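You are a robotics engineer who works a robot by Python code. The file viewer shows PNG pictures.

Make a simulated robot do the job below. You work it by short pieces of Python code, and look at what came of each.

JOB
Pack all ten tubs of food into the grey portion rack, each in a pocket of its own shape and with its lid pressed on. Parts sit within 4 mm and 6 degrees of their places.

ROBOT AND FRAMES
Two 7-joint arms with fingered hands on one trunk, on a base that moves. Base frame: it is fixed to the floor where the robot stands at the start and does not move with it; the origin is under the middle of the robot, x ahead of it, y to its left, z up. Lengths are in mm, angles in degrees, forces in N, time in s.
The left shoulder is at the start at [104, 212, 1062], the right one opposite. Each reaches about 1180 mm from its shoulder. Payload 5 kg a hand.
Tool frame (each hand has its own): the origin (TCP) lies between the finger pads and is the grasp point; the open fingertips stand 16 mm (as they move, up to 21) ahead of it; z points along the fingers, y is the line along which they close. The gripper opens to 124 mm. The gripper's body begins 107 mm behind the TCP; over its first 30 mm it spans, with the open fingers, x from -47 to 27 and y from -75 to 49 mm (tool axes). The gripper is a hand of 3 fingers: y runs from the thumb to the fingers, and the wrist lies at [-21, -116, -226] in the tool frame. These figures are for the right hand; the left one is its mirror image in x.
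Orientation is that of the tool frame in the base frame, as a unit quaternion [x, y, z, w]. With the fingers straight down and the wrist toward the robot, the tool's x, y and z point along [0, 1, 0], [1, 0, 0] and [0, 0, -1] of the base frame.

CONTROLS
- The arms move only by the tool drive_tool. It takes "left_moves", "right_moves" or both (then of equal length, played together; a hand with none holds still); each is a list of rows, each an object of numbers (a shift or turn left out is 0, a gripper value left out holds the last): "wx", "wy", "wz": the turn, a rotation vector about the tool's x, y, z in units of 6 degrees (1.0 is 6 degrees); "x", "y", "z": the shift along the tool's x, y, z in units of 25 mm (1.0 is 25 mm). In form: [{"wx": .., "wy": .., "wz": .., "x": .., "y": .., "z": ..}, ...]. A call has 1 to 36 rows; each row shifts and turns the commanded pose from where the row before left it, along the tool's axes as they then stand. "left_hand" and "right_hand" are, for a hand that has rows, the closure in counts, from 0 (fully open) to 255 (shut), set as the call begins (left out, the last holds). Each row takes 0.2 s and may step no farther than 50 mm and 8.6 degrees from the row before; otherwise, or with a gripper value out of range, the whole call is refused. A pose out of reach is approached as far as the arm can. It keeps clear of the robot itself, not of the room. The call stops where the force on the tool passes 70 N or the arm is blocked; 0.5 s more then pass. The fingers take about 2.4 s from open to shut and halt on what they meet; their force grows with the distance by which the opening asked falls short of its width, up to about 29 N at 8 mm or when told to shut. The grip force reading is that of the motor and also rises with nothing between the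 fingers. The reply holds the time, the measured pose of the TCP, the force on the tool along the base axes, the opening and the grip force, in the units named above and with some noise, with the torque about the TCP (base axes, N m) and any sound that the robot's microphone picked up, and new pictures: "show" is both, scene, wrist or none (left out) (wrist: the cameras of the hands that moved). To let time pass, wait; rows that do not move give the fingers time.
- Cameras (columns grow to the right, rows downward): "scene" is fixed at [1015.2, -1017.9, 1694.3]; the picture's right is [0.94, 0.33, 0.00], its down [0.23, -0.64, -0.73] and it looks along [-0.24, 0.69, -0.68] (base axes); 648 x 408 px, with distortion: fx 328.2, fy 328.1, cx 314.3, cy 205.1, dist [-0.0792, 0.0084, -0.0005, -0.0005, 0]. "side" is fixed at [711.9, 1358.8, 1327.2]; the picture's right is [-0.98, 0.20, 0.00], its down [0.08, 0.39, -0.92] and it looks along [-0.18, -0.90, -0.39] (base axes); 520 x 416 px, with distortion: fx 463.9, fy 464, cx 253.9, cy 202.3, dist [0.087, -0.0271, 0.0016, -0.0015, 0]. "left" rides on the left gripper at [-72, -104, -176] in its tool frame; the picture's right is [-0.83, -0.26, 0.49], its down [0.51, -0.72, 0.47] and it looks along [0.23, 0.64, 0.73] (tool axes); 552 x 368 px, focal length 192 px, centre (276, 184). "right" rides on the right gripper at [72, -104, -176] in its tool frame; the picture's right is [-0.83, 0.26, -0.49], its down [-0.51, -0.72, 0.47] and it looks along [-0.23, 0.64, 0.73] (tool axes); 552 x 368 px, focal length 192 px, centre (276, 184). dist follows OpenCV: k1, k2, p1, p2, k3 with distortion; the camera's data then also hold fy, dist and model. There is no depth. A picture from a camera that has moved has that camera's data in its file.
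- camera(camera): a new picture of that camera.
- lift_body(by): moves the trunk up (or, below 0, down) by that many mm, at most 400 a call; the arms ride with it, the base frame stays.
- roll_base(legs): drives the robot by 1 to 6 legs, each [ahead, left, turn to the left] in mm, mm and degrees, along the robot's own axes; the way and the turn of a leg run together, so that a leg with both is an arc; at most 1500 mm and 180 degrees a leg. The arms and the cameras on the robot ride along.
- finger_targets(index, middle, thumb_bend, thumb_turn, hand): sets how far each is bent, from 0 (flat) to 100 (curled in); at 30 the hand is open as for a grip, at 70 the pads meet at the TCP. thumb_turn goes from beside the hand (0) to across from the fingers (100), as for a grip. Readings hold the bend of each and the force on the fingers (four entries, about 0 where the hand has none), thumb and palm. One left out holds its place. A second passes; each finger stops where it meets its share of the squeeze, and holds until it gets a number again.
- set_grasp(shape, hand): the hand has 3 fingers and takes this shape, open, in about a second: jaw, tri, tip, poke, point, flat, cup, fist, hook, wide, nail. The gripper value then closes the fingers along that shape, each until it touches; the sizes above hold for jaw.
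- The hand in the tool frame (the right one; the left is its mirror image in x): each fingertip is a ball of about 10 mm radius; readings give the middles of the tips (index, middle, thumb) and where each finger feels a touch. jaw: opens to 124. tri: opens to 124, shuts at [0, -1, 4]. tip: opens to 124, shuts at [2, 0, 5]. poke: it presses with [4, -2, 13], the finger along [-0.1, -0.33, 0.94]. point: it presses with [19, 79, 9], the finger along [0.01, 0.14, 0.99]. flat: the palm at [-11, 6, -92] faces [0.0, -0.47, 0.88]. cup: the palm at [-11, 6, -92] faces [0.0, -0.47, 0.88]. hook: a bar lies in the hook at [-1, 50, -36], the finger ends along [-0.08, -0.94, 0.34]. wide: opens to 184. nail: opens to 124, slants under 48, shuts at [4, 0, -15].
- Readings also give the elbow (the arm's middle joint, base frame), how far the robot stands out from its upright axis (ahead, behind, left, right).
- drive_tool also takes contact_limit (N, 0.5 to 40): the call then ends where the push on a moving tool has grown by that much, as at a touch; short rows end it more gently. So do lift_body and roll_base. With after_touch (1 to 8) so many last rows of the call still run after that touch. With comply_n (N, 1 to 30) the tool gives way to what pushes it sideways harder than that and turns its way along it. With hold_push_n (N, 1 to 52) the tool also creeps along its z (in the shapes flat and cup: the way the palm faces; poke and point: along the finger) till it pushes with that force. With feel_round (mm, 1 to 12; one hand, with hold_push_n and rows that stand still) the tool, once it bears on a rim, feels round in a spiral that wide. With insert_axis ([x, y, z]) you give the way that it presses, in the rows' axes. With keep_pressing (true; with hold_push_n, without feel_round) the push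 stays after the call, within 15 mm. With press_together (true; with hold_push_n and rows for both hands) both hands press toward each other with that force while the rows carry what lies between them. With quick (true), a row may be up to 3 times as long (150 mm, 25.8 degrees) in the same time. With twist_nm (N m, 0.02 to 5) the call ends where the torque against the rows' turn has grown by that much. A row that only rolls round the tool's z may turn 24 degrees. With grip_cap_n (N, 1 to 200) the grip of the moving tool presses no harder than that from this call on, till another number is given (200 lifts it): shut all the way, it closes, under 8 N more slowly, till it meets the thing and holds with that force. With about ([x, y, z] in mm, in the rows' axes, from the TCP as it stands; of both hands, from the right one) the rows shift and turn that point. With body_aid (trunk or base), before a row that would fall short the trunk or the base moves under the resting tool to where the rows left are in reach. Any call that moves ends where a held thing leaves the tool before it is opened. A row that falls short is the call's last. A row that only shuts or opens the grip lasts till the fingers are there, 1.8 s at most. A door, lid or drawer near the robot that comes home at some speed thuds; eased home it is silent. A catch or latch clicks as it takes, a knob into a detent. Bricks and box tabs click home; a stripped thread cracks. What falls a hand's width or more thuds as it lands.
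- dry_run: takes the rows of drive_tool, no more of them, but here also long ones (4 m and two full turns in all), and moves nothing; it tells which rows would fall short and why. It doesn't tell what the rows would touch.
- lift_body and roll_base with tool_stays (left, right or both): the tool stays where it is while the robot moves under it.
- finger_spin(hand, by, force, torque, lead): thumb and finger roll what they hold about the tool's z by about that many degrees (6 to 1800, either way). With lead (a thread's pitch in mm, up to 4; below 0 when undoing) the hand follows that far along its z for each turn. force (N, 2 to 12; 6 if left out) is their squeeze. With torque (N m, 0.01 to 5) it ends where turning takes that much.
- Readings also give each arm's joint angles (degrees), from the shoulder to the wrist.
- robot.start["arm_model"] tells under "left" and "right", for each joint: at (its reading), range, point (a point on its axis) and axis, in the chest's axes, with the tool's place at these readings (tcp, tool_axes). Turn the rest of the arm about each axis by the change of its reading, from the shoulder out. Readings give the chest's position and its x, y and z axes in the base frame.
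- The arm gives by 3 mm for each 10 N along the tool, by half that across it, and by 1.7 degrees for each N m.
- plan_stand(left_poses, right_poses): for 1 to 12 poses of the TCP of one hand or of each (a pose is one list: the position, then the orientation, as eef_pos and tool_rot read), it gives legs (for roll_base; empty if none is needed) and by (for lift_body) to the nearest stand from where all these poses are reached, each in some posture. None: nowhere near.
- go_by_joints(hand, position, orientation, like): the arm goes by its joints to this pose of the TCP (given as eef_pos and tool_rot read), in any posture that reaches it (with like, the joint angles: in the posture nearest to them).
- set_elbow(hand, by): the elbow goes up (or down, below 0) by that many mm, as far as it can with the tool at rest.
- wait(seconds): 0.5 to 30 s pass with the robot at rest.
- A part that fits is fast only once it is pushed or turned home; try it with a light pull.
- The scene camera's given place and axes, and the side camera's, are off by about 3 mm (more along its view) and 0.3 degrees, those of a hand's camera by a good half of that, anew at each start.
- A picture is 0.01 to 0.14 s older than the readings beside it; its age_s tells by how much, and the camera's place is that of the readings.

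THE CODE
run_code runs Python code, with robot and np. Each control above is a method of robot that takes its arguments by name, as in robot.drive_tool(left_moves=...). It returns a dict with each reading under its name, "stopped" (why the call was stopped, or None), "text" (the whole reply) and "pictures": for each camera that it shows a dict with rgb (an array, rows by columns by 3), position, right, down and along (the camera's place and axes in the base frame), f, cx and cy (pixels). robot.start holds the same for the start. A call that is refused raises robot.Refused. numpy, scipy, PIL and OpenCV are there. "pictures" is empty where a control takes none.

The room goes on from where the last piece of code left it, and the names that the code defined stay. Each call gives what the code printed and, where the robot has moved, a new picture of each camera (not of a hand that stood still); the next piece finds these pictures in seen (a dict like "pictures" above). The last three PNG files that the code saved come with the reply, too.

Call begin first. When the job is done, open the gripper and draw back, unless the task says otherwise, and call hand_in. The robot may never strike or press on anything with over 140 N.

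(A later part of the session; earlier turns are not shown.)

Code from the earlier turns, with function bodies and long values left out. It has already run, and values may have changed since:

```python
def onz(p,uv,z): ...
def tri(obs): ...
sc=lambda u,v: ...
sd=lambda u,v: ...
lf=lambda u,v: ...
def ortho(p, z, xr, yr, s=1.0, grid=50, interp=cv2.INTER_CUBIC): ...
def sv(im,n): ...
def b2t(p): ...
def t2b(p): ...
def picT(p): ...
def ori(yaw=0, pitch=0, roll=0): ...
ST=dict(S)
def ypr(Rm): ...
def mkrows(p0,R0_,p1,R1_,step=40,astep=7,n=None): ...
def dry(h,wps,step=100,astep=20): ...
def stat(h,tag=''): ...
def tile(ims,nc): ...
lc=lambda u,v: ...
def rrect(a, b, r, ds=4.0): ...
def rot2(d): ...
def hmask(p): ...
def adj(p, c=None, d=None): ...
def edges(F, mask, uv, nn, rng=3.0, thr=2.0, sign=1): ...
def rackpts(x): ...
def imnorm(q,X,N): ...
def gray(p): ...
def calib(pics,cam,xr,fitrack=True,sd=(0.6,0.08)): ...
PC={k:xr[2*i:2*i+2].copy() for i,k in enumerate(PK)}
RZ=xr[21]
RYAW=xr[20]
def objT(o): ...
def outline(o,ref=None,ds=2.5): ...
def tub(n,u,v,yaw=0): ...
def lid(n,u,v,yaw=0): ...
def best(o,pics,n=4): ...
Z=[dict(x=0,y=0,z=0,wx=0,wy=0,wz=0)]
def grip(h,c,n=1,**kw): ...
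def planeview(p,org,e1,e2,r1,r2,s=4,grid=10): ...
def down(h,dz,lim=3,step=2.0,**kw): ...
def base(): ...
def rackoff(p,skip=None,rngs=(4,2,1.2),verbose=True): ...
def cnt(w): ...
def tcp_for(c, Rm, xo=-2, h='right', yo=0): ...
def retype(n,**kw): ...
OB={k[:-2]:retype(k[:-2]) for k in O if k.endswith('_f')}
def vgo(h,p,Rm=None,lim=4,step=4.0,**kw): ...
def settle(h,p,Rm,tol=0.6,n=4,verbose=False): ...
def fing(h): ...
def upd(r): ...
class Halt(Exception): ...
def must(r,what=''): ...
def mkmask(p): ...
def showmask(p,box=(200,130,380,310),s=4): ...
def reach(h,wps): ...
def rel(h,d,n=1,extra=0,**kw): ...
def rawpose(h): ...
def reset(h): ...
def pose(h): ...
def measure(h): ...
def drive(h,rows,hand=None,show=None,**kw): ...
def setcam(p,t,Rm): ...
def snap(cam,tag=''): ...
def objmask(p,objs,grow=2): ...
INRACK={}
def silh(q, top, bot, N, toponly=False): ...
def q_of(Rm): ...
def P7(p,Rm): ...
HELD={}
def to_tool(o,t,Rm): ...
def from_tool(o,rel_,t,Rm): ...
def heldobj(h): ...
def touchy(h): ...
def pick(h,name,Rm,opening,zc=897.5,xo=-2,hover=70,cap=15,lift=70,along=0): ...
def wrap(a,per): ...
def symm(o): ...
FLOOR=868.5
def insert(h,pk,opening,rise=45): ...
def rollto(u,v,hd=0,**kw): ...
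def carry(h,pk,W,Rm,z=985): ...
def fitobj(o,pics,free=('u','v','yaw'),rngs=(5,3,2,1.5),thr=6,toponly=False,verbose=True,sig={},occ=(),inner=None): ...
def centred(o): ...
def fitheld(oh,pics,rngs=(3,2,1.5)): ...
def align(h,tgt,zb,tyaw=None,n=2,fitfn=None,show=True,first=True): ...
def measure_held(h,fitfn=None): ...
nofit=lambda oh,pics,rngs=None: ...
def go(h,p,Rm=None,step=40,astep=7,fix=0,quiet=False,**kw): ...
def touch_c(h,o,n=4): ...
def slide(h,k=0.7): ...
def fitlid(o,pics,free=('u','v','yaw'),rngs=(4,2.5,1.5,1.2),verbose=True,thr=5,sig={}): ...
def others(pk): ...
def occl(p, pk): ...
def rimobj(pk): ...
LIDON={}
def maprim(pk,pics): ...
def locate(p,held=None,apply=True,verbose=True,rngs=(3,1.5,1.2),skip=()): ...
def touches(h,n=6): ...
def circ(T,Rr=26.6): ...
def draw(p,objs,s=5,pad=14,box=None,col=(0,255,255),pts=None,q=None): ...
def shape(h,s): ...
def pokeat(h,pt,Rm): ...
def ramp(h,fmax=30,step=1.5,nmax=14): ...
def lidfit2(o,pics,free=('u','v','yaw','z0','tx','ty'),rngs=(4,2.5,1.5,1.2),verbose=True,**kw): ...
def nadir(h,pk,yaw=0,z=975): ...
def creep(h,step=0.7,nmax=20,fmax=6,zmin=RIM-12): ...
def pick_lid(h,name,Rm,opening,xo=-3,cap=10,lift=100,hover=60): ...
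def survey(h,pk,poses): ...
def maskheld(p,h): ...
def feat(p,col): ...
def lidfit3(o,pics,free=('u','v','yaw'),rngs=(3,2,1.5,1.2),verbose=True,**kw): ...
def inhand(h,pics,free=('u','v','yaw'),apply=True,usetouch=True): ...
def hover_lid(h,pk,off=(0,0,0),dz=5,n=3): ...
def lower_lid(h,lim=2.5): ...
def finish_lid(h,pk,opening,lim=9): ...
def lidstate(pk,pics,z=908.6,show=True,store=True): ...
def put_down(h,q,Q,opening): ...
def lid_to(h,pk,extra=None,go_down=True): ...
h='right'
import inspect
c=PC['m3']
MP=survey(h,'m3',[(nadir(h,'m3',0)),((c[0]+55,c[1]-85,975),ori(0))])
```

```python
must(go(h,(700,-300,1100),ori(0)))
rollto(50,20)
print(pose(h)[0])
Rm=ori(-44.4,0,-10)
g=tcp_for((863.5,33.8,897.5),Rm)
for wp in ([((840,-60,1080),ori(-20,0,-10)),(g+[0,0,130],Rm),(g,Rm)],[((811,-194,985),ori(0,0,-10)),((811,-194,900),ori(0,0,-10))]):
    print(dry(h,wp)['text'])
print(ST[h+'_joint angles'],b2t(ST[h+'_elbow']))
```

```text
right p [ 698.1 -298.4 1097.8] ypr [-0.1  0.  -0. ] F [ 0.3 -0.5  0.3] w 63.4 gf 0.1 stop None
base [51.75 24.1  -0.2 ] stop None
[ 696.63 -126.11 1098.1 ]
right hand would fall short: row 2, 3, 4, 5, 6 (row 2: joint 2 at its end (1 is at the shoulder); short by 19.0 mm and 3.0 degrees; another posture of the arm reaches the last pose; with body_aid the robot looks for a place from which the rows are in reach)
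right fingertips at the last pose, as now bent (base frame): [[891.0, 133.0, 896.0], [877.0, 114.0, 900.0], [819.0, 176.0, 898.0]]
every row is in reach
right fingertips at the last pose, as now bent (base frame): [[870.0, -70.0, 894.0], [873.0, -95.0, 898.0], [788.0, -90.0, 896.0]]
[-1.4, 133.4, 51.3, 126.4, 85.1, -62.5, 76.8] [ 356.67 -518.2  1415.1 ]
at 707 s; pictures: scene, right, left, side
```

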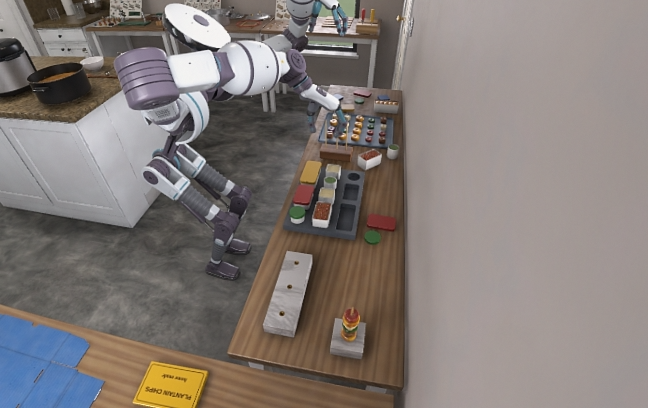

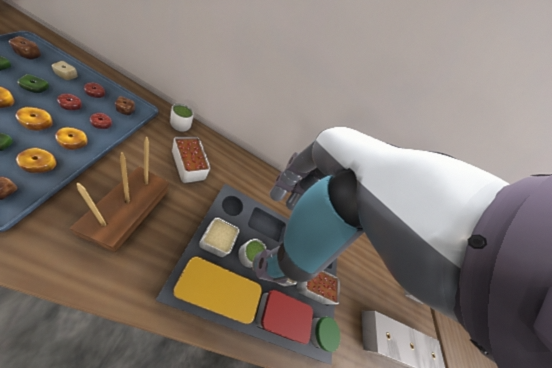

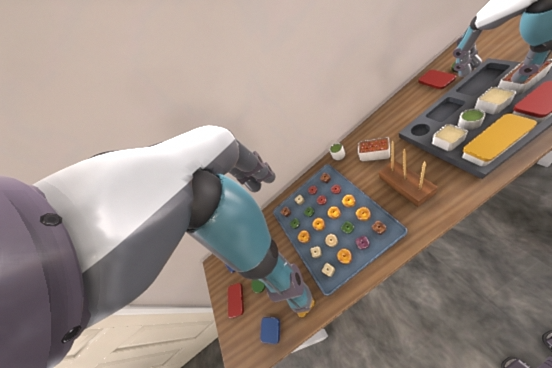

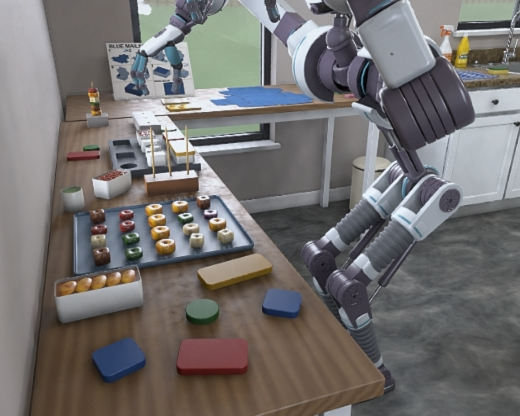

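```python
def reach_from(b,wps,h='right'):
    d=np.r_[base()[:2]-np.array(b),0]
    t=dry(h,[(np.asarray(p)+d,Q) for p,Q in wps])['text']
    return t.split('\n')[0][:170]
Rm=ori(-44.4,0,-10)
for b in [(50,120),(50,200),(50,280),(0,200),(90,200)]:
    print(b,reach_from(b,[((840,-20,1100),ori(-20,0,-10)),(g+[0,0,130],Rm),(g,Rm)]))
    print('    place',reach_from(b,[((811,-194,985),ori(0,0,-10)),((811,-194,900),ori(0,0,-10))]))
```

```text
(50, 120) right hand would fall short: row 3, 4, 5, 6 (row 3: joint 2 at its end (1 is at the shoulder); short by 22.0 mm and 6.0 degrees; another posture of the arm reaches the la
    place every row is in reach
(50, 200) right hand would fall short: row 4, 5, 6 (row 4: joint 2 at its end (1 is at the shoulder); short by 8.0 mm and 2.0 degrees; another posture of the arm reaches the last p
    place every row is in reach
(50, 280) every row is in reach
    place every row is in reach
(0, 200) right hand would fall short: row 5, 6, 7 (row 5: joint 2 at its end (1 is at the shoulder); short by 35.0 mm and 9.0 degrees; another posture of the arm reaches the last 
    place every row is in reach
(90, 200) every row is in reach
    place every row is in reach
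at 707 s; pictures: scene, side
```

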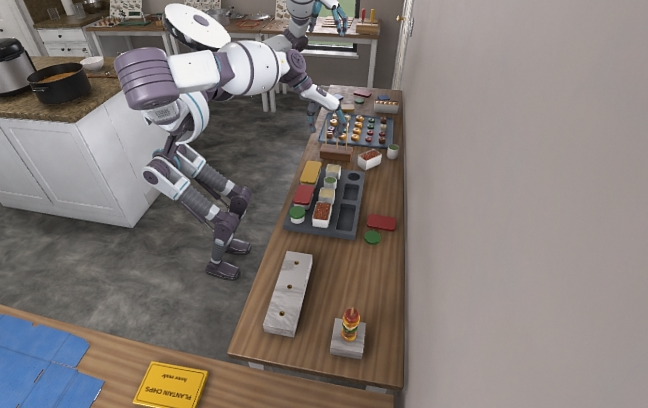

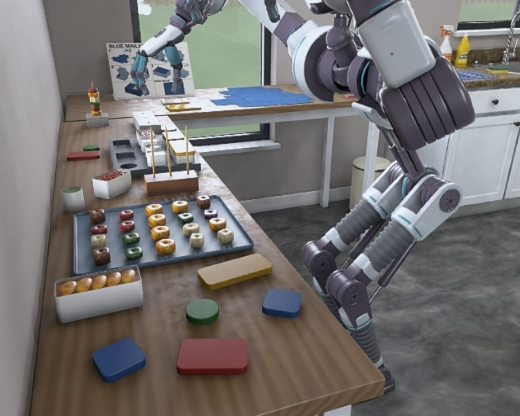

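```python
must(go(h,(760,-200,1140),ori(0),quiet=True))
rollto(85,250)
print(pose(h)[0])
Rm=ori(-44.4,0,-10);g=tcp_for((863.5,33.8,897.5),Rm)
reach(h,[(g+[0,0,200],Rm),(g,Rm)])
must(go(h,g+[0,0,200],Rm))
p=snap(h)
print(ST[h+'_joint angles'],b2t(ST[h+'_elbow']))
must(go(h,g+[0,0,120],Rm,hand=cnt(76)))
p2=snap(h)
o=fitobj(OB['mB'],[p,p2],rngs=(6,4,3,2,1.5))
sv(tile([draw(q,o,-600,40) for q in (p,p2)],2),'a.png')
```

```text
base [ 82.77 241.7   -0.2 ] stop None
[ 795.25   15.41 1138.3 ]
 right p [ 864.8   36.5 1102.2] ypr [-44.5  -0.  -10.3] F [-0.9  0.6 -0.4] w 63.4 gf 0.1 stop None
[-19.1, 147.0, 61.3, 97.7, 84.7, -96.0, 96.1] [ 514.33 -205.81 1383.7 ]
 right p [ 866.7   36.4 1022.3] ypr [-44.5   0.1  -9.9] F [-1.   1.   0.3] w 75.2 gf 0.1 stop None
  fit mB {'u': 862.2, 'v': 31.5, 'yaw': -44.7} n 355 med px 0.41
at 715 s; pictures: scene, right, left, side, a.png
```

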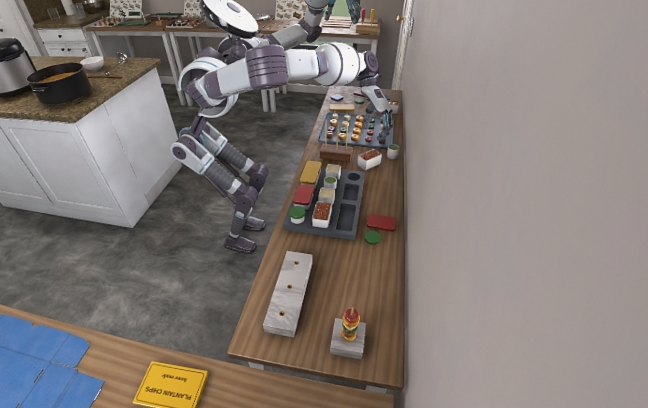

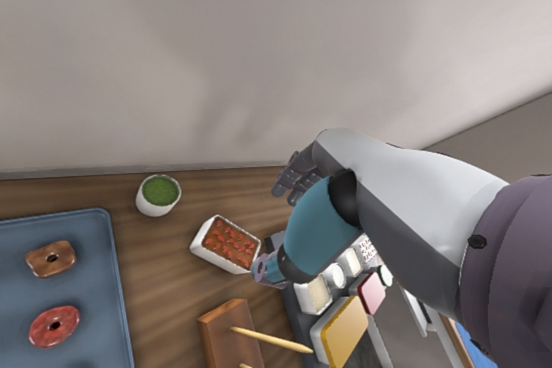

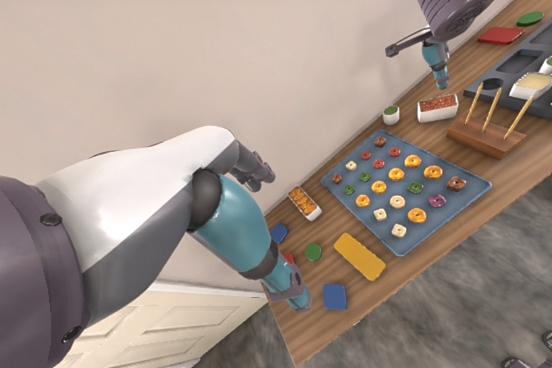

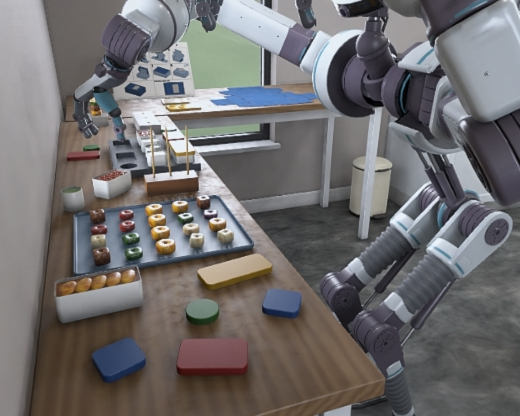

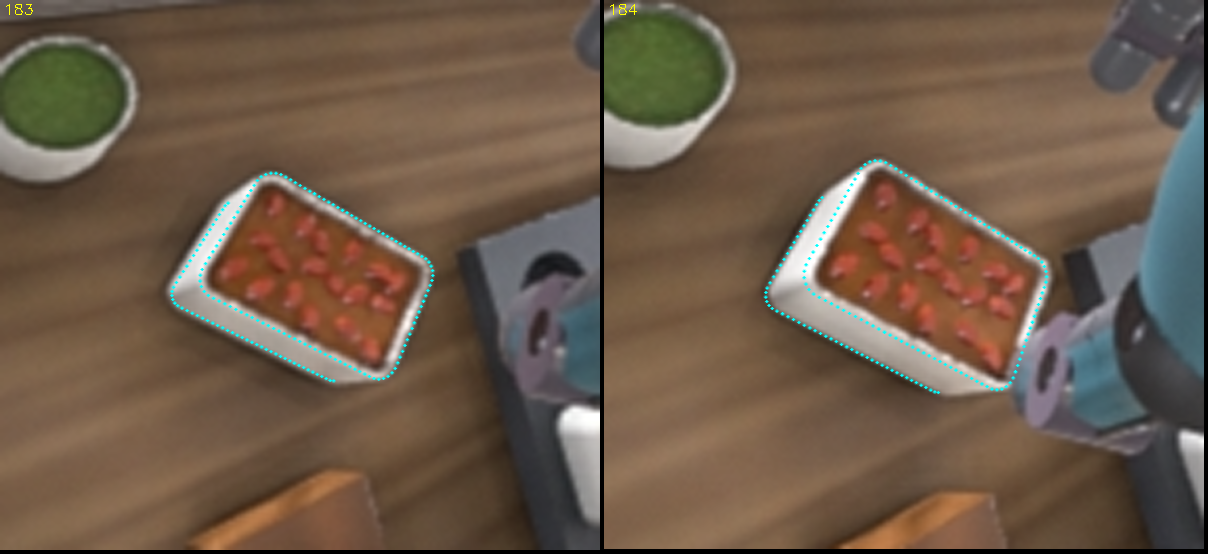

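```python
OB['mB']=fitobj(o,[p2],rngs=(2,1.5))
Rm=ori(OB['mB']['yaw'],0,-10)
pick(h,'mB',Rm,74,lift=100)
im=measure_held(h);sv(im,'b.png')
o=heldobj(h);print({k:round(o[k],1) for k in('u','v','yaw','z0','tx','ty')})
```

```text
fit mB {'u': 862.1, 'v': 30.8, 'yaw': -44.6} n 173 med px 0.16
  fit mB {'u': 862.6, 'v': 32.0, 'yaw': -44.4} n 153 med px 0.17
 right p [865.3  31.2 900.7] ypr [-44.6   0.  -10. ] F [ 0.3 -0.2 -0.4] w 74.4 gf 0.0 stop None
  fit mB {'u': 863.5, 'v': 31.8, 'yaw': -44.6} n 101 med px 0.24
  tips [[8.0, 29.8, 5.1], [-15.6, 30.5, 5.1], [0.5, -38.2, 3.9]] ff [9.2, 4.6, 0.0, 0.1, 14.2, 0.0] touch [[9.0, 23.8, 4.9], [-16.1, 24.3, 5.5], [0.5, -29.8, 3.7]]
  touch centre,width (np.float64(-2.875), np.float64(53.85))
 right p [ 866.8   30.8 1000.9] ypr [-44.5  -0.1 -10. ] F [-0.1 -0.6 -2.6] w 46.0 gf 15.4 stop None
  tips [[7.6, 31.3, 4.4], [-15.6, 30.5, 5.1], [0.5, -38.2, 3.9]] ff [9.2, 4.7, 0.0, 0.0, 13.9, 0.0] touch [[8.2, 23.8, 3.9], [-16.3, 23.5, 5.1], [-1.1, -30.2, 4.7]]
  fit mB {'u': 865.1, 'v': 31.0, 'yaw': -44.2, 'tx': -0.9, 'ty': -0.4} n 97 med px 0.11
  in hand [-0.3 -2.   3.1] touch [-3.3 53.8]
{'u': np.float64(865.1), 'v': np.float64(31.0), 'yaw': np.float64(-44.2), 'z0': np.float64(960.9), 'tx': np.float64(-0.9), 'ty': np.float64(-0.4)}
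at 726 s; pictures: scene, right, side, a.png, b.png
```

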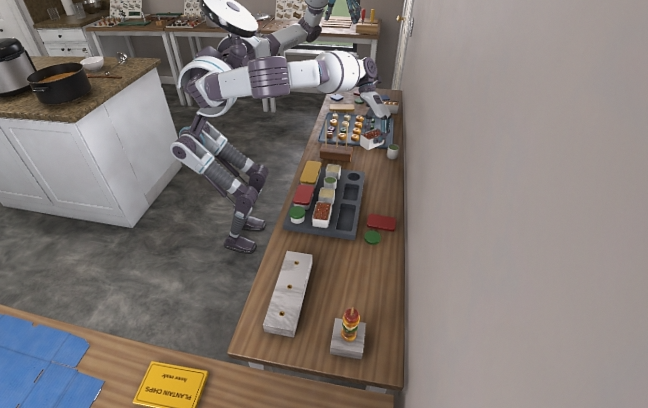

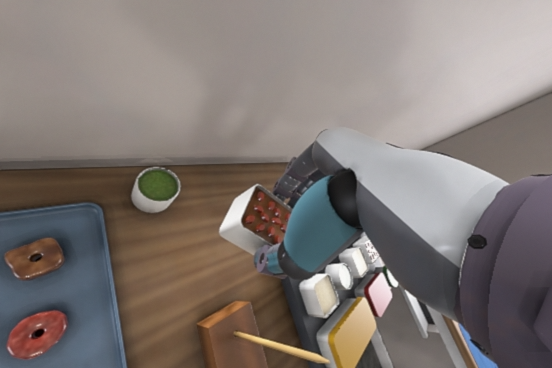

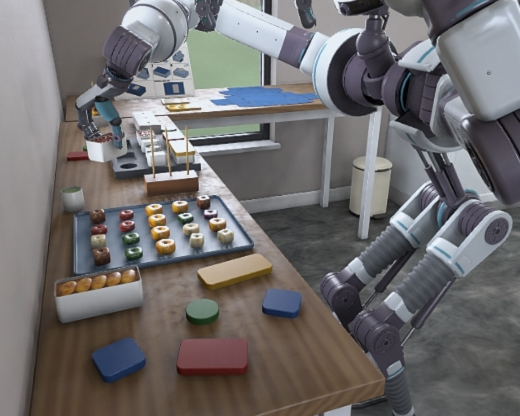

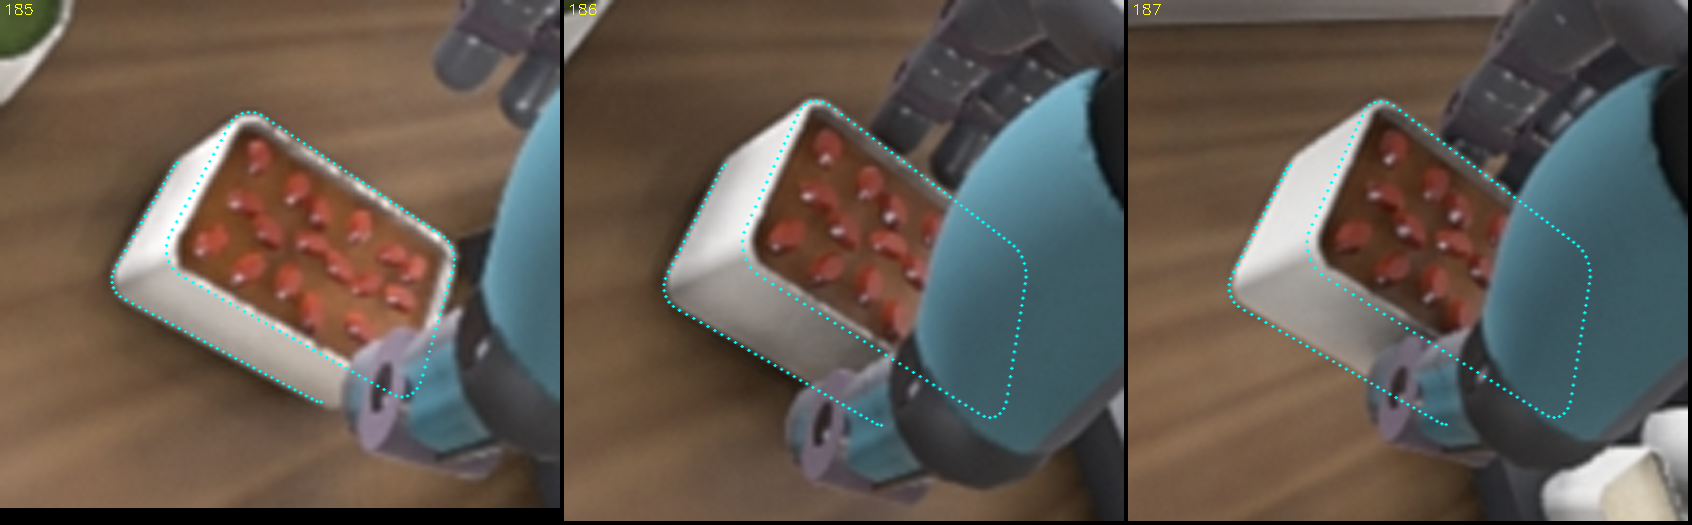

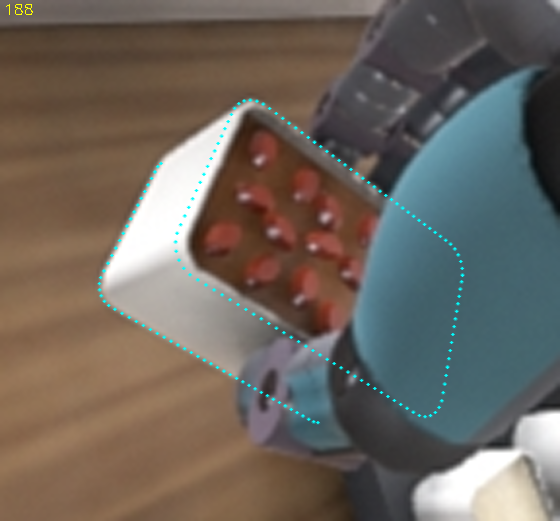

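```python
slide(h)
carry(h,'m1',[((868,0,1040),Rm),((860,-110,1030),ori(-25,0,-10))],ori(0,0,-10))
p=snap(h);locate(p,held=heldobj(h),rngs=(5,3,1.5,1.2))
align(h,PC['m1'],RZ+12)
```

```text
touch y -3.2 slide [ 0.6 -0.9 -1.5]
 right p [ 812.4 -193.9  984. ] ypr [ 0.1 -0.1 -9.9] F [-0.5 -0.1 -2.6] w 46.0 gf 15.1 stop None
[-22.2, 107.7, 58.7, 113.0, 68.2, -64.6, 41.9] [ 323.94 -416.01 1222.3 ]
  locate d [ 1.    1.04 -0.35  0.19 -0.07  0.07] n [170, 80, 177] med 0.12
  locate d [ 0.46  0.19 -1.12 -0.1   0.08  0.15] n [142, 82, 157] med 0.15
  fit mB {'u': 811.1, 'v': -194.8, 'yaw': -0.2, 'tx': -0.2, 'ty': 0.0} n 94 med px 0.10
  in hand [ 0.3 -2.9  1.6] touch [-3.4 53. ] err [ 0.4 -0.4 -0.1]
  locate d [ 0.59  0.67 -0.68 -0.17  0.08 -0.07] n [140, 83, 158] med 0.13
  fit mB {'u': 811.1, 'v': -194.1, 'yaw': 0.0, 'tx': -0.1, 'ty': 0.1} n 94 med px 0.10
  in hand [ 0.  -2.9  1.6] touch [-3.4 54.2] err [0.3 0.3 0.2]
at 734 s; pictures: scene, right, side, a.png
```

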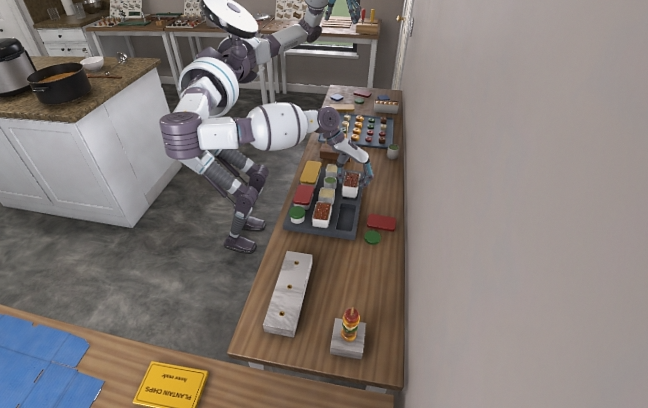

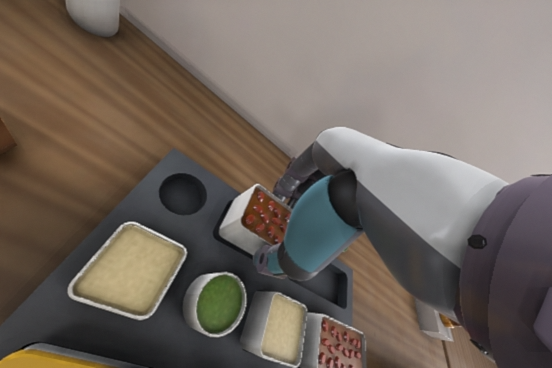

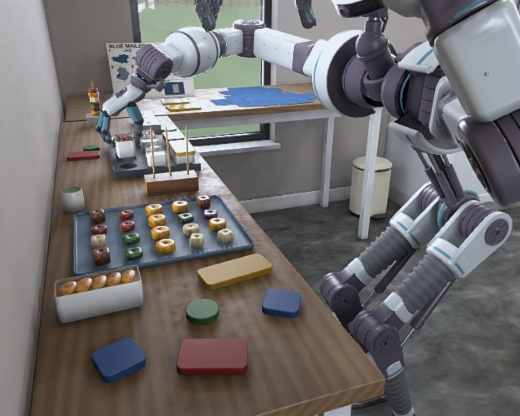

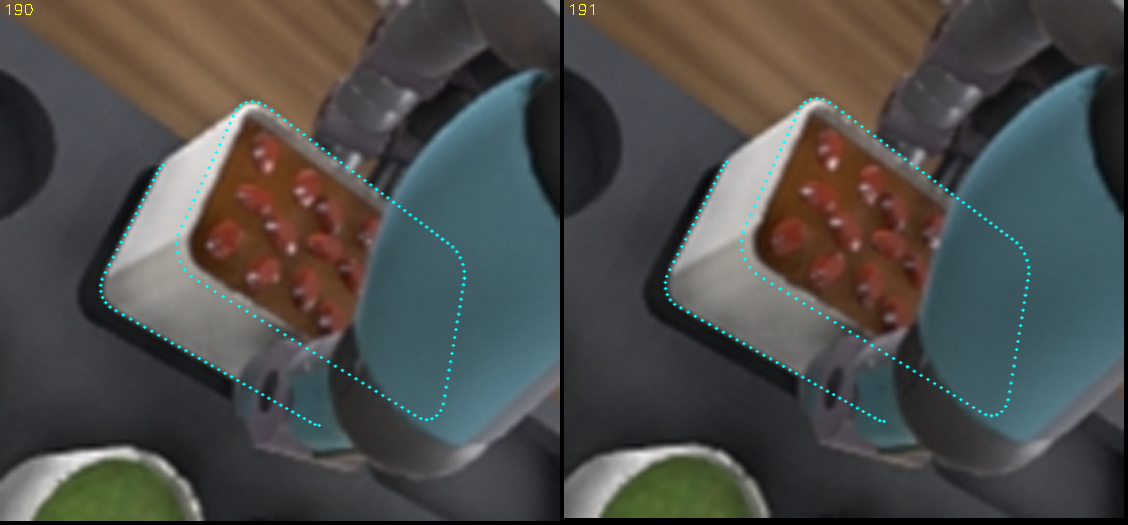

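```python
insert(h,'m1',62,rise=70)
MP=survey(h,'m1',[(pose(h)[0]+[0,-50,0],ori(0))])
maprim('m1',MP)
sv(draw(MP[0],rimobj('m1'),-600,25),'a.png')
```

```text
right p [ 811.2 -196.8  920.7] ypr [-0.5  0.9 -9.6] F [ 2.1  1.8 -1.3] w 46.0 gf 14.8 stop stopped in row 13 (right hand): the force on the tool changed by as much as was asked; the commanded pose now lies on the row's line, as far along as the tool got
  bottom z 882.2
Traceback (most recent call last):
  File "code88", line 1, in <module>
    insert(h,'m1',62,rise=70)
    ~~~~~~^^^^^^^^^^^^^^^^^^^
  File "code36", line 24, in insert
    if z>FLOOR+6 and z>RZ-4: raise Halt('on the rim')
                             ^^^^^^^^^^^^^^^^^^^^^^^^
Halt: on the rim
at 737 s; pictures: scene, right, side
```

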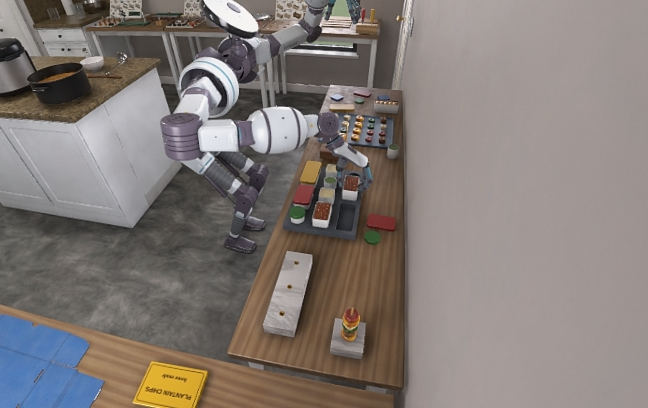

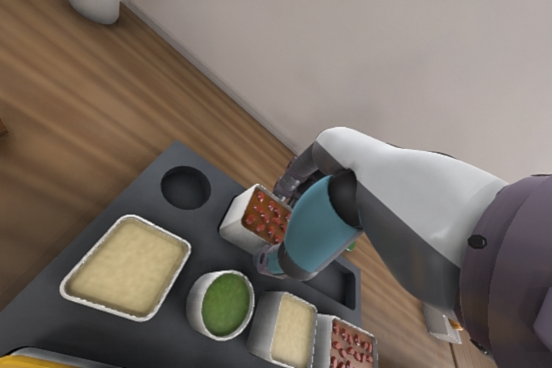

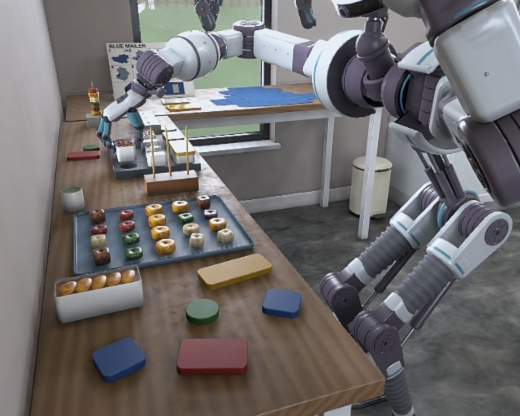

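```python
r=drive(h,Z*4);stat(h);fing(h);print(b2t(r[h+'_torque']),rawpose(h)[0])
p=snap(h);locate(p,held=heldobj(h));oh=heldobj(h);of=fitheld(oh,[p],rngs=(3,2,1.5));print(PC['m1'],oh['z0'],of['z0'])
print(ST[h+'_joint angles'],b2t(ST[h+'_elbow']))
sv(draw(p,of,-800,30),'a.png')
```

```text
right p [ 811.2 -196.8  920.7] ypr [-0.5  0.9 -9.6] F [ 1.8  2.9 -1.8] w 46.0 gf 15.0 stop None
  tips [[8.6, 30.0, 5.4], [-16.3, 31.3, 3.6], [-0.7, -37.9, 4.2]] ff [9.7, 6.6, 0.0, 0.0, 14.2, 0.0] touch [[7.8, 23.8, 5.0], [-15.8, 24.1, 4.2], [0.1, -30.5, 4.0]]
[ 0.04 -0.03  0.09] [ 811.19 -196.81  920.6 ]
  locate d [ 1.53  0.83 -1.47  0.31  0.03 -0.04] n [118, 84, 155] med 0.16
  fit mB {'u': 810.3, 'v': -196.1, 'yaw': 0.3, 'tx': 0.4, 'ty': -0.3} n 96 med px 0.09
[ 810.77 -194.39] 880.7395145402919 880.7395145402919
[-27.2, 107.5, 56.7, 113.1, 63.4, -60.5, 45.6] [ 329.23 -417.14 1206.  ]
at 738 s; pictures: scene, side, a.png
```

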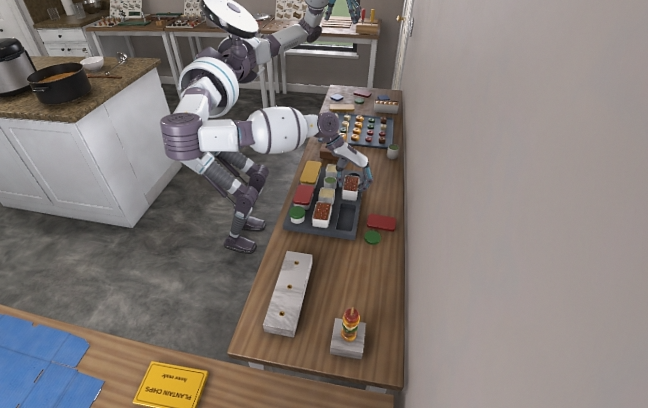

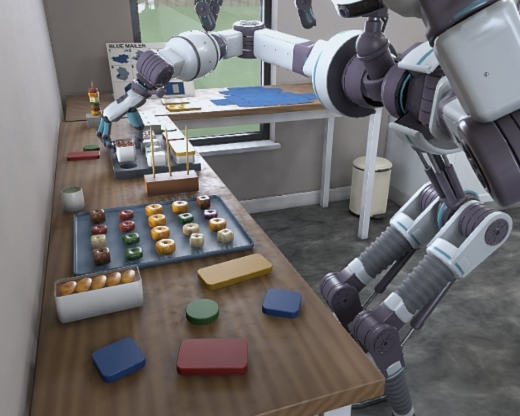

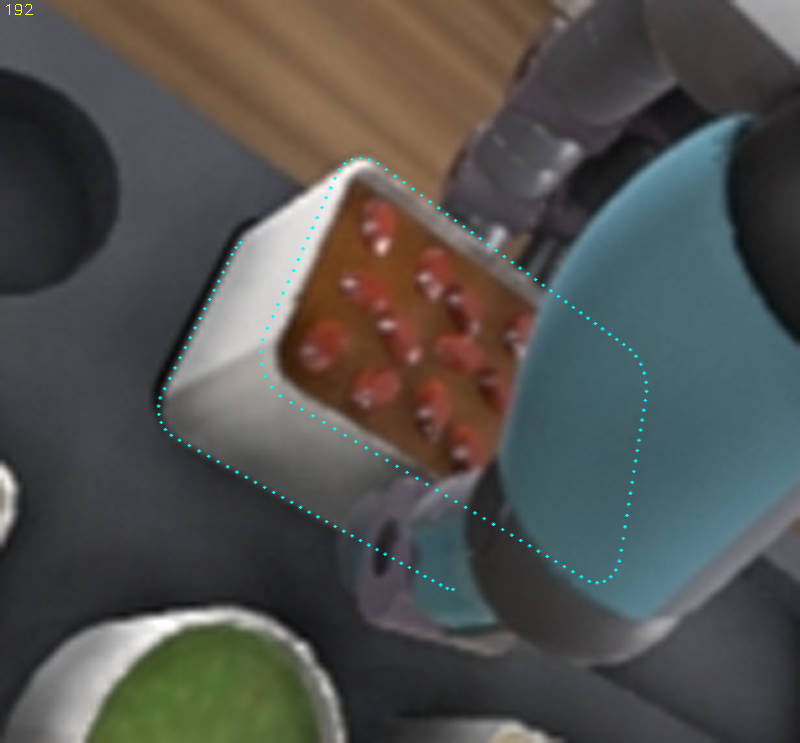

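```python
rel(h,(0.6,1.8,0));r=drive(h,Z*3);stat(h)
def insert2(h,pk,opening,rise=70):
    for k in range(4):
        z=heldobj(h)['z0']
        r=vgo(h,pose(h)[0]+[0,0,-max(5,z-FLOOR+4)],lim=5,step=1);z=heldobj(h)['z0']
        F=b2t(drive(h,Z*4)[h+'_contact_force']);print('  F',np.round(F,1),'bottom z',round(z,1),bool(r['stopped']))
        if z<FLOOR+2.5 and r['stopped']: break
        if z>RZ-2: raise Halt('on the rim')
        d=np.clip(F[:2]*0.4,-1.5,1.5)*(np.abs(F[:2])>1.3)
        if np.any(d): rel(h,(d[0],d[1],0))
    if z>FLOOR+2.5 or not r['stopped']: raise Halt('depth')
    o=heldobj(h);grip(h,cnt(opening),2);fing(h)
    INRACK[pk]=dict(HELD.pop(h)['o'],u=PC[pk][0],v=PC[pk][1],yaw=RYAW,z0=FLOOR,tx=0,ty=0)
    must(vgo(h,pose(h)[0]+[0,0,24],lim=5,step=4),'rise');must(go(h,pose(h)[0]+[0,0,rise],step=15))
insert2(h,'m1',62)
MP=survey(h,'m1',[(pose(h)[0]+[0,-50,0],ori(0))])
maprim('m1',MP)
sv(draw(MP[0],rimobj('m1'),-600,25),'a.png')
```

```text
right p [ 813.2 -194.7  919.5] ypr [-0.6  0.9 -9.4] F [ 2.6  0.8 -0.7] w 46.0 gf 15.1 stop None
  F [0.6 0.1 0.7] bottom z 869.3 True
  tips [[8.3, 41.6, 5.1], [-16.0, 40.4, 5.3], [0.4, -42.3, 3.7]] ff [0.1, 0.1, 0.0, 0.0, 0.1, 0.0] touch None
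 right p [ 811.6 -195.1  999.6] ypr [-0.6  0.8 -9.4] F [-0.4 -0.   0.1] w 61.7 gf 0.2 stop None
  locate d [ 1.64  0.66  0.08  0.05 -0.12 -0.06] n [129, 62, 182] med 0.10
m1 off [-0.9  0.4  0.1] n 113 med 0.18
at 751 s; pictures: scene, right, side, a.png
```

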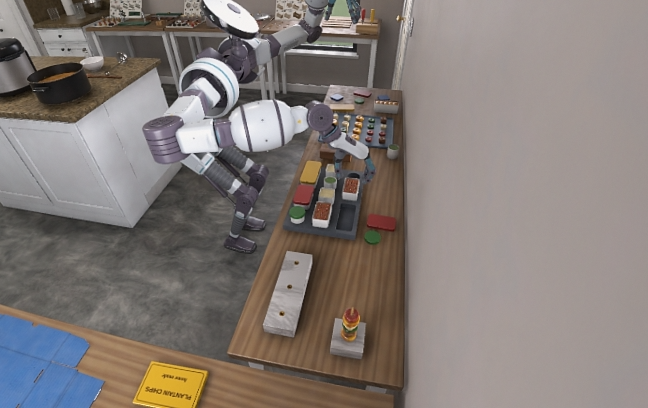

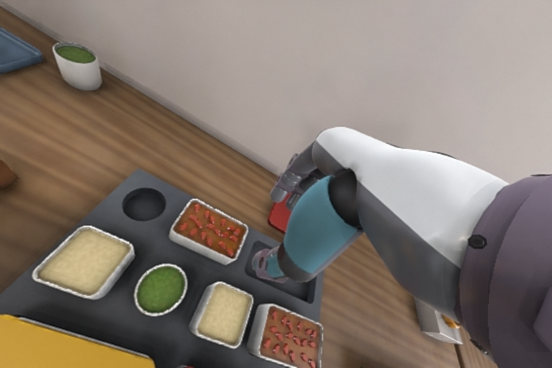

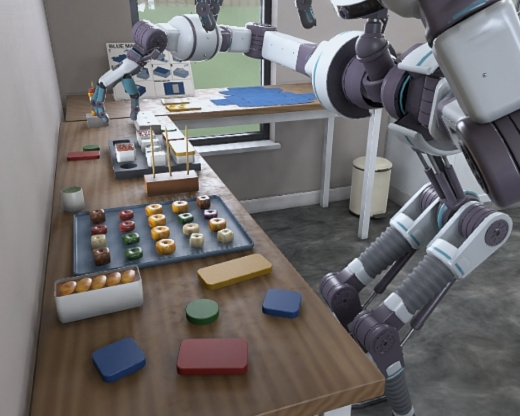

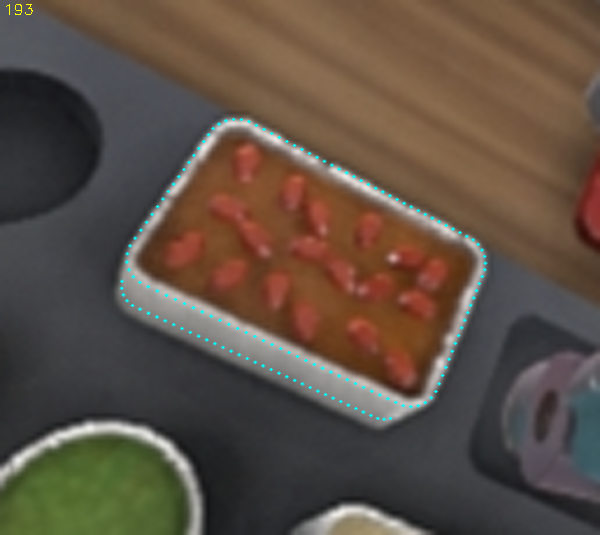

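```python
Rm=ori(90,0,-9);g=tcp_for((962.4,115,897.5),Rm,-3)
W=[((860,-150,1080),ori(30,0,-9)),((900,20,1090),ori(70,0,-9)),(g+[0,0,130],Rm),(g,Rm)]
for b in [base()[:2],(100,230),(110,150),(110,80)]:
    print(b,reach_from(b,W))
    print('    place',reach_from(b,[((811,-99,985),ori(0,0,-9)),((811,-99,900),ori(0,0,-9))]))
print(ST.get('stands out'),[k for k in ST.keys()])
```

```text
[ 82.2  241.98] every row is in reach
    place every row is in reach
(100, 230) every row is in reach
    place every row is in reach
(110, 150) right hand would fall short: row 7 (row 7: joint 2 at its end (1 is at the shoulder); short by 5.0 mm and 1.0 degrees; another posture of the arm reaches the last pose; w
    place every row is in reach
(110, 80) right hand would fall short: row 7, 8, 9 (row 7: joint 2 at its end (1 is at the shoulder); short by 58.0 mm and 9.0 degrees; another posture of the arm reaches the last 
    place every row is in reach
[815.0, 289.0, 714.0, 756.0] ['stopped', 'text', 'clock', 'left_eef_pos', 'left_tool_rot', 'left_contact_force', 'left_torque', 'left_grip_width', 'left_grip_force', 'left_shape', 'left_bend', 'left_finger forces', 'left_fingertips', 'left_joint angles', 'left_elbow', 'right_eef_pos', 'right_tool_rot', 'right_contact_force', 'right_torque', 'right_grip_width', 'right_grip_force', 'right_shape', 'right_bend', 'right_finger forces', 'right_fingertips', 'right_joint angles', 'right_elbow', 'trunk travel left (down, up)', 'robot x, y, heading', 'stands out', 'chest position', 'chest axes', 'pictures', 'arm_model', "left joints allow a turn about the tool's z of", "right joints allow a turn about the tool's z of", 'taken', 'left_mean force', 'right_mean force', 'stopped in row 18 (right hand)', 'stopped in row 12 (right hand)', 'stopped in row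 1 (right hand)', 'stopped in row 20 (right hand)', 'stopped in row 6 (right hand)', 'stopped in row 23 (right hand)', 'stopped in row 4 (right hand)', 'stopped in row 22 (right hand)', 'stopped in row 5 (right hand)', 'stopped in row 16 (right hand)', 'right hand out of reach, approached as far as the arm can', 'stopped in row 13 (right hand)', 'heard', 'stopped in row 9 (right hand)', 'stopped in row 19 (right hand)', 'stopped in row 10 (right hand)', 'stopped in row 21 (right hand)', 'stopped in row 17 (right hand)']
at 751 s; pictures: scene, side
```

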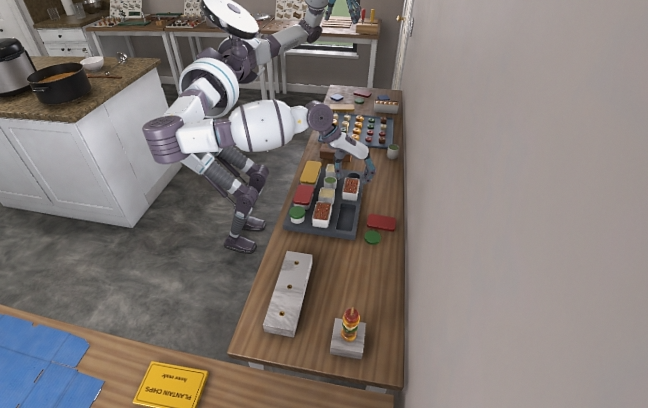

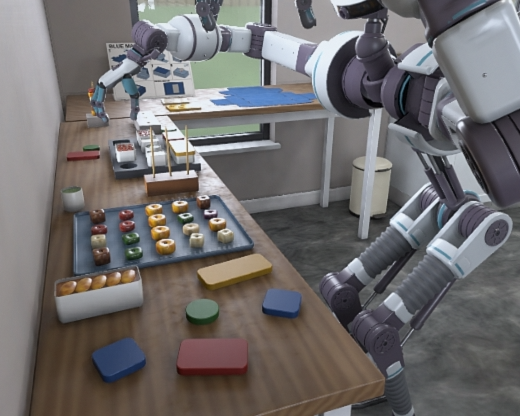

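```python
must(go(h,*W[0],hand=cnt(68),quiet=True));must(go(h,*W[1],quiet=True))
must(go(h,g+[-40,0,140],Rm));p=snap(h)
must(vgo(h,g+[0,0,110],Rm,step=6));stat(h);p2=snap(h)
print(ST[h+'_joint angles'],b2t(ST[h+'_elbow']))
o=fitobj(OB['rC'],[p,p2],rngs=(6,4,3,2,1.5))
sv(tile([draw(q,o,-600,40) for q in (p,p2)],2),'a.png')
```

```text
right p [ 920.4  115.1 1040.4] ypr [89.8 -0.1 -9. ] F [ 0.3 -0.1 -1. ] w 67.6 gf 0.0 stop None
 right p [ 958.3  115.2 1013.1] ypr [90.  -0.  -8.9] F [ 0.8 -0.2  0. ] w 67.6 gf 0.0 stop None
[-43.0, 143.2, 79.6, 73.4, 128.7, -64.0, -63.8] [ 564.02 -229.87 1226.3 ]
  fit rC {'u': 960.7, 'v': 113.3} n 193 med px 0.23
at 758 s; pictures: scene, right, side, a.png
```

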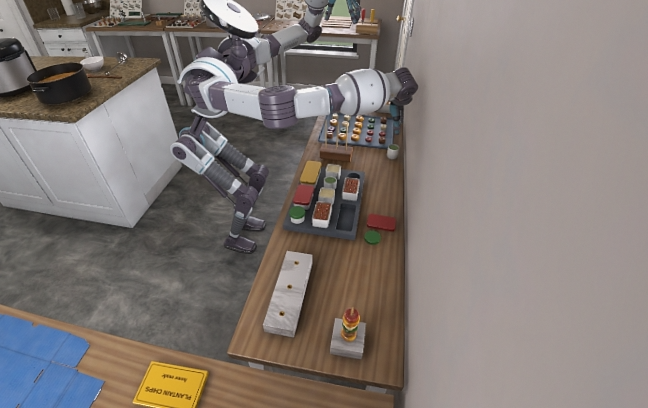

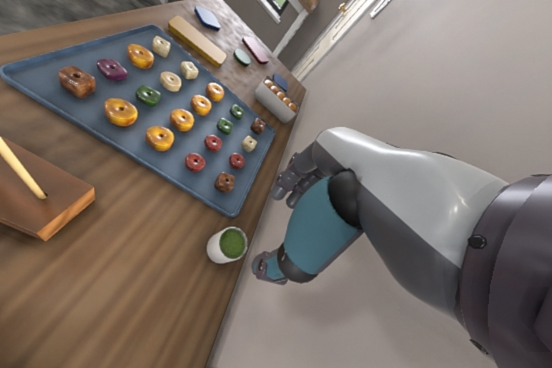

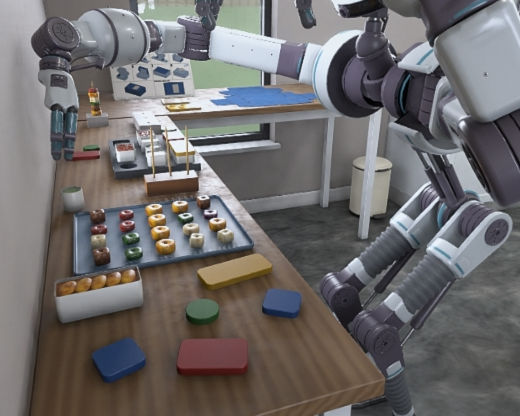

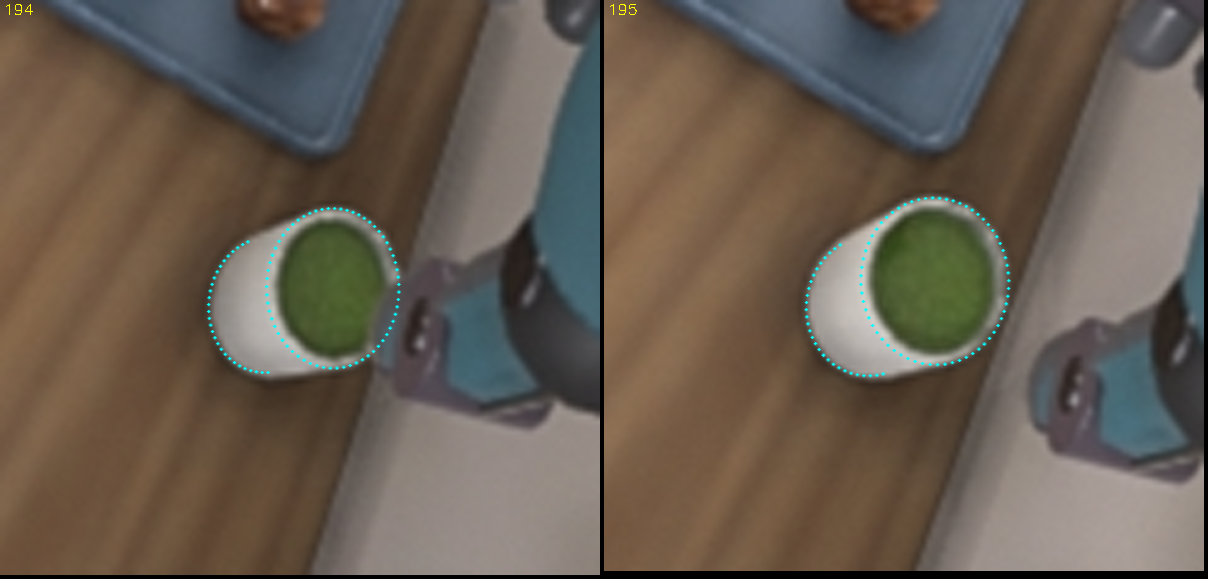

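```python
OB['rC']=o
pick(h,'rC',Rm,68,xo=-3,lift=100)
im=measure_held(h);sv(im,'b.png')
o=heldobj(h);print({k:round(float(o[k]),1) for k in('u','v','yaw','z0','tx','ty')})
```

```text
fit rC {'u': 961.9, 'v': 113.7} n 98 med px 0.20
 right p [956.9 115.6 901. ] ypr [90.  0. -9.] F [-0.3 -0.5  1.1] w 67.6 gf 0.0 stop None
  fit rC {'u': 961.9, 'v': 113.1} n 61 med px 0.23
  tips [[9.0, 27.4, 4.9], [-15.9, 27.3, 5.1], [-0.6, -32.8, 3.0]] ff [8.9, 4.0, 0.0, 0.0, 13.2, 0.1] touch [[4.8, 21.5, 5.8], [-11.5, 19.9, 3.9], [0.0, -24.4, 2.3]]
  touch centre,width (np.float64(-1.8499999999999996), np.float64(45.099999999999994))
 right p [ 957.3  115.4 1000.9] ypr [90.  0. -9.] F [-0.4  0.7 -0.9] w 37.6 gf 14.4 stop None
  tips [[7.5, 26.9, 5.0], [-15.9, 27.3, 5.1], [-0.6, -32.8, 3.0]] ff [9.3, 4.1, 0.1, 0.1, 13.1, 0.0] touch [[5.1, 20.4, 6.4], [-12.3, 19.8, 3.5], [0.2, -24.9, 3.0]]
  fit rC {'u': 963.1, 'v': 115.6, 'tx': 0.3, 'ty': -0.3} n 44 med px 0.14
  in hand [-5.  -0.   4.4] touch [-2.4 45. ]
{'u': 963.1, 'v': 115.6, 'yaw': 0.0, 'z0': 960.4, 'tx': 0.3, 'ty': -0.3}
at 769 s; pictures: scene, right, side, a.png, b.png
```

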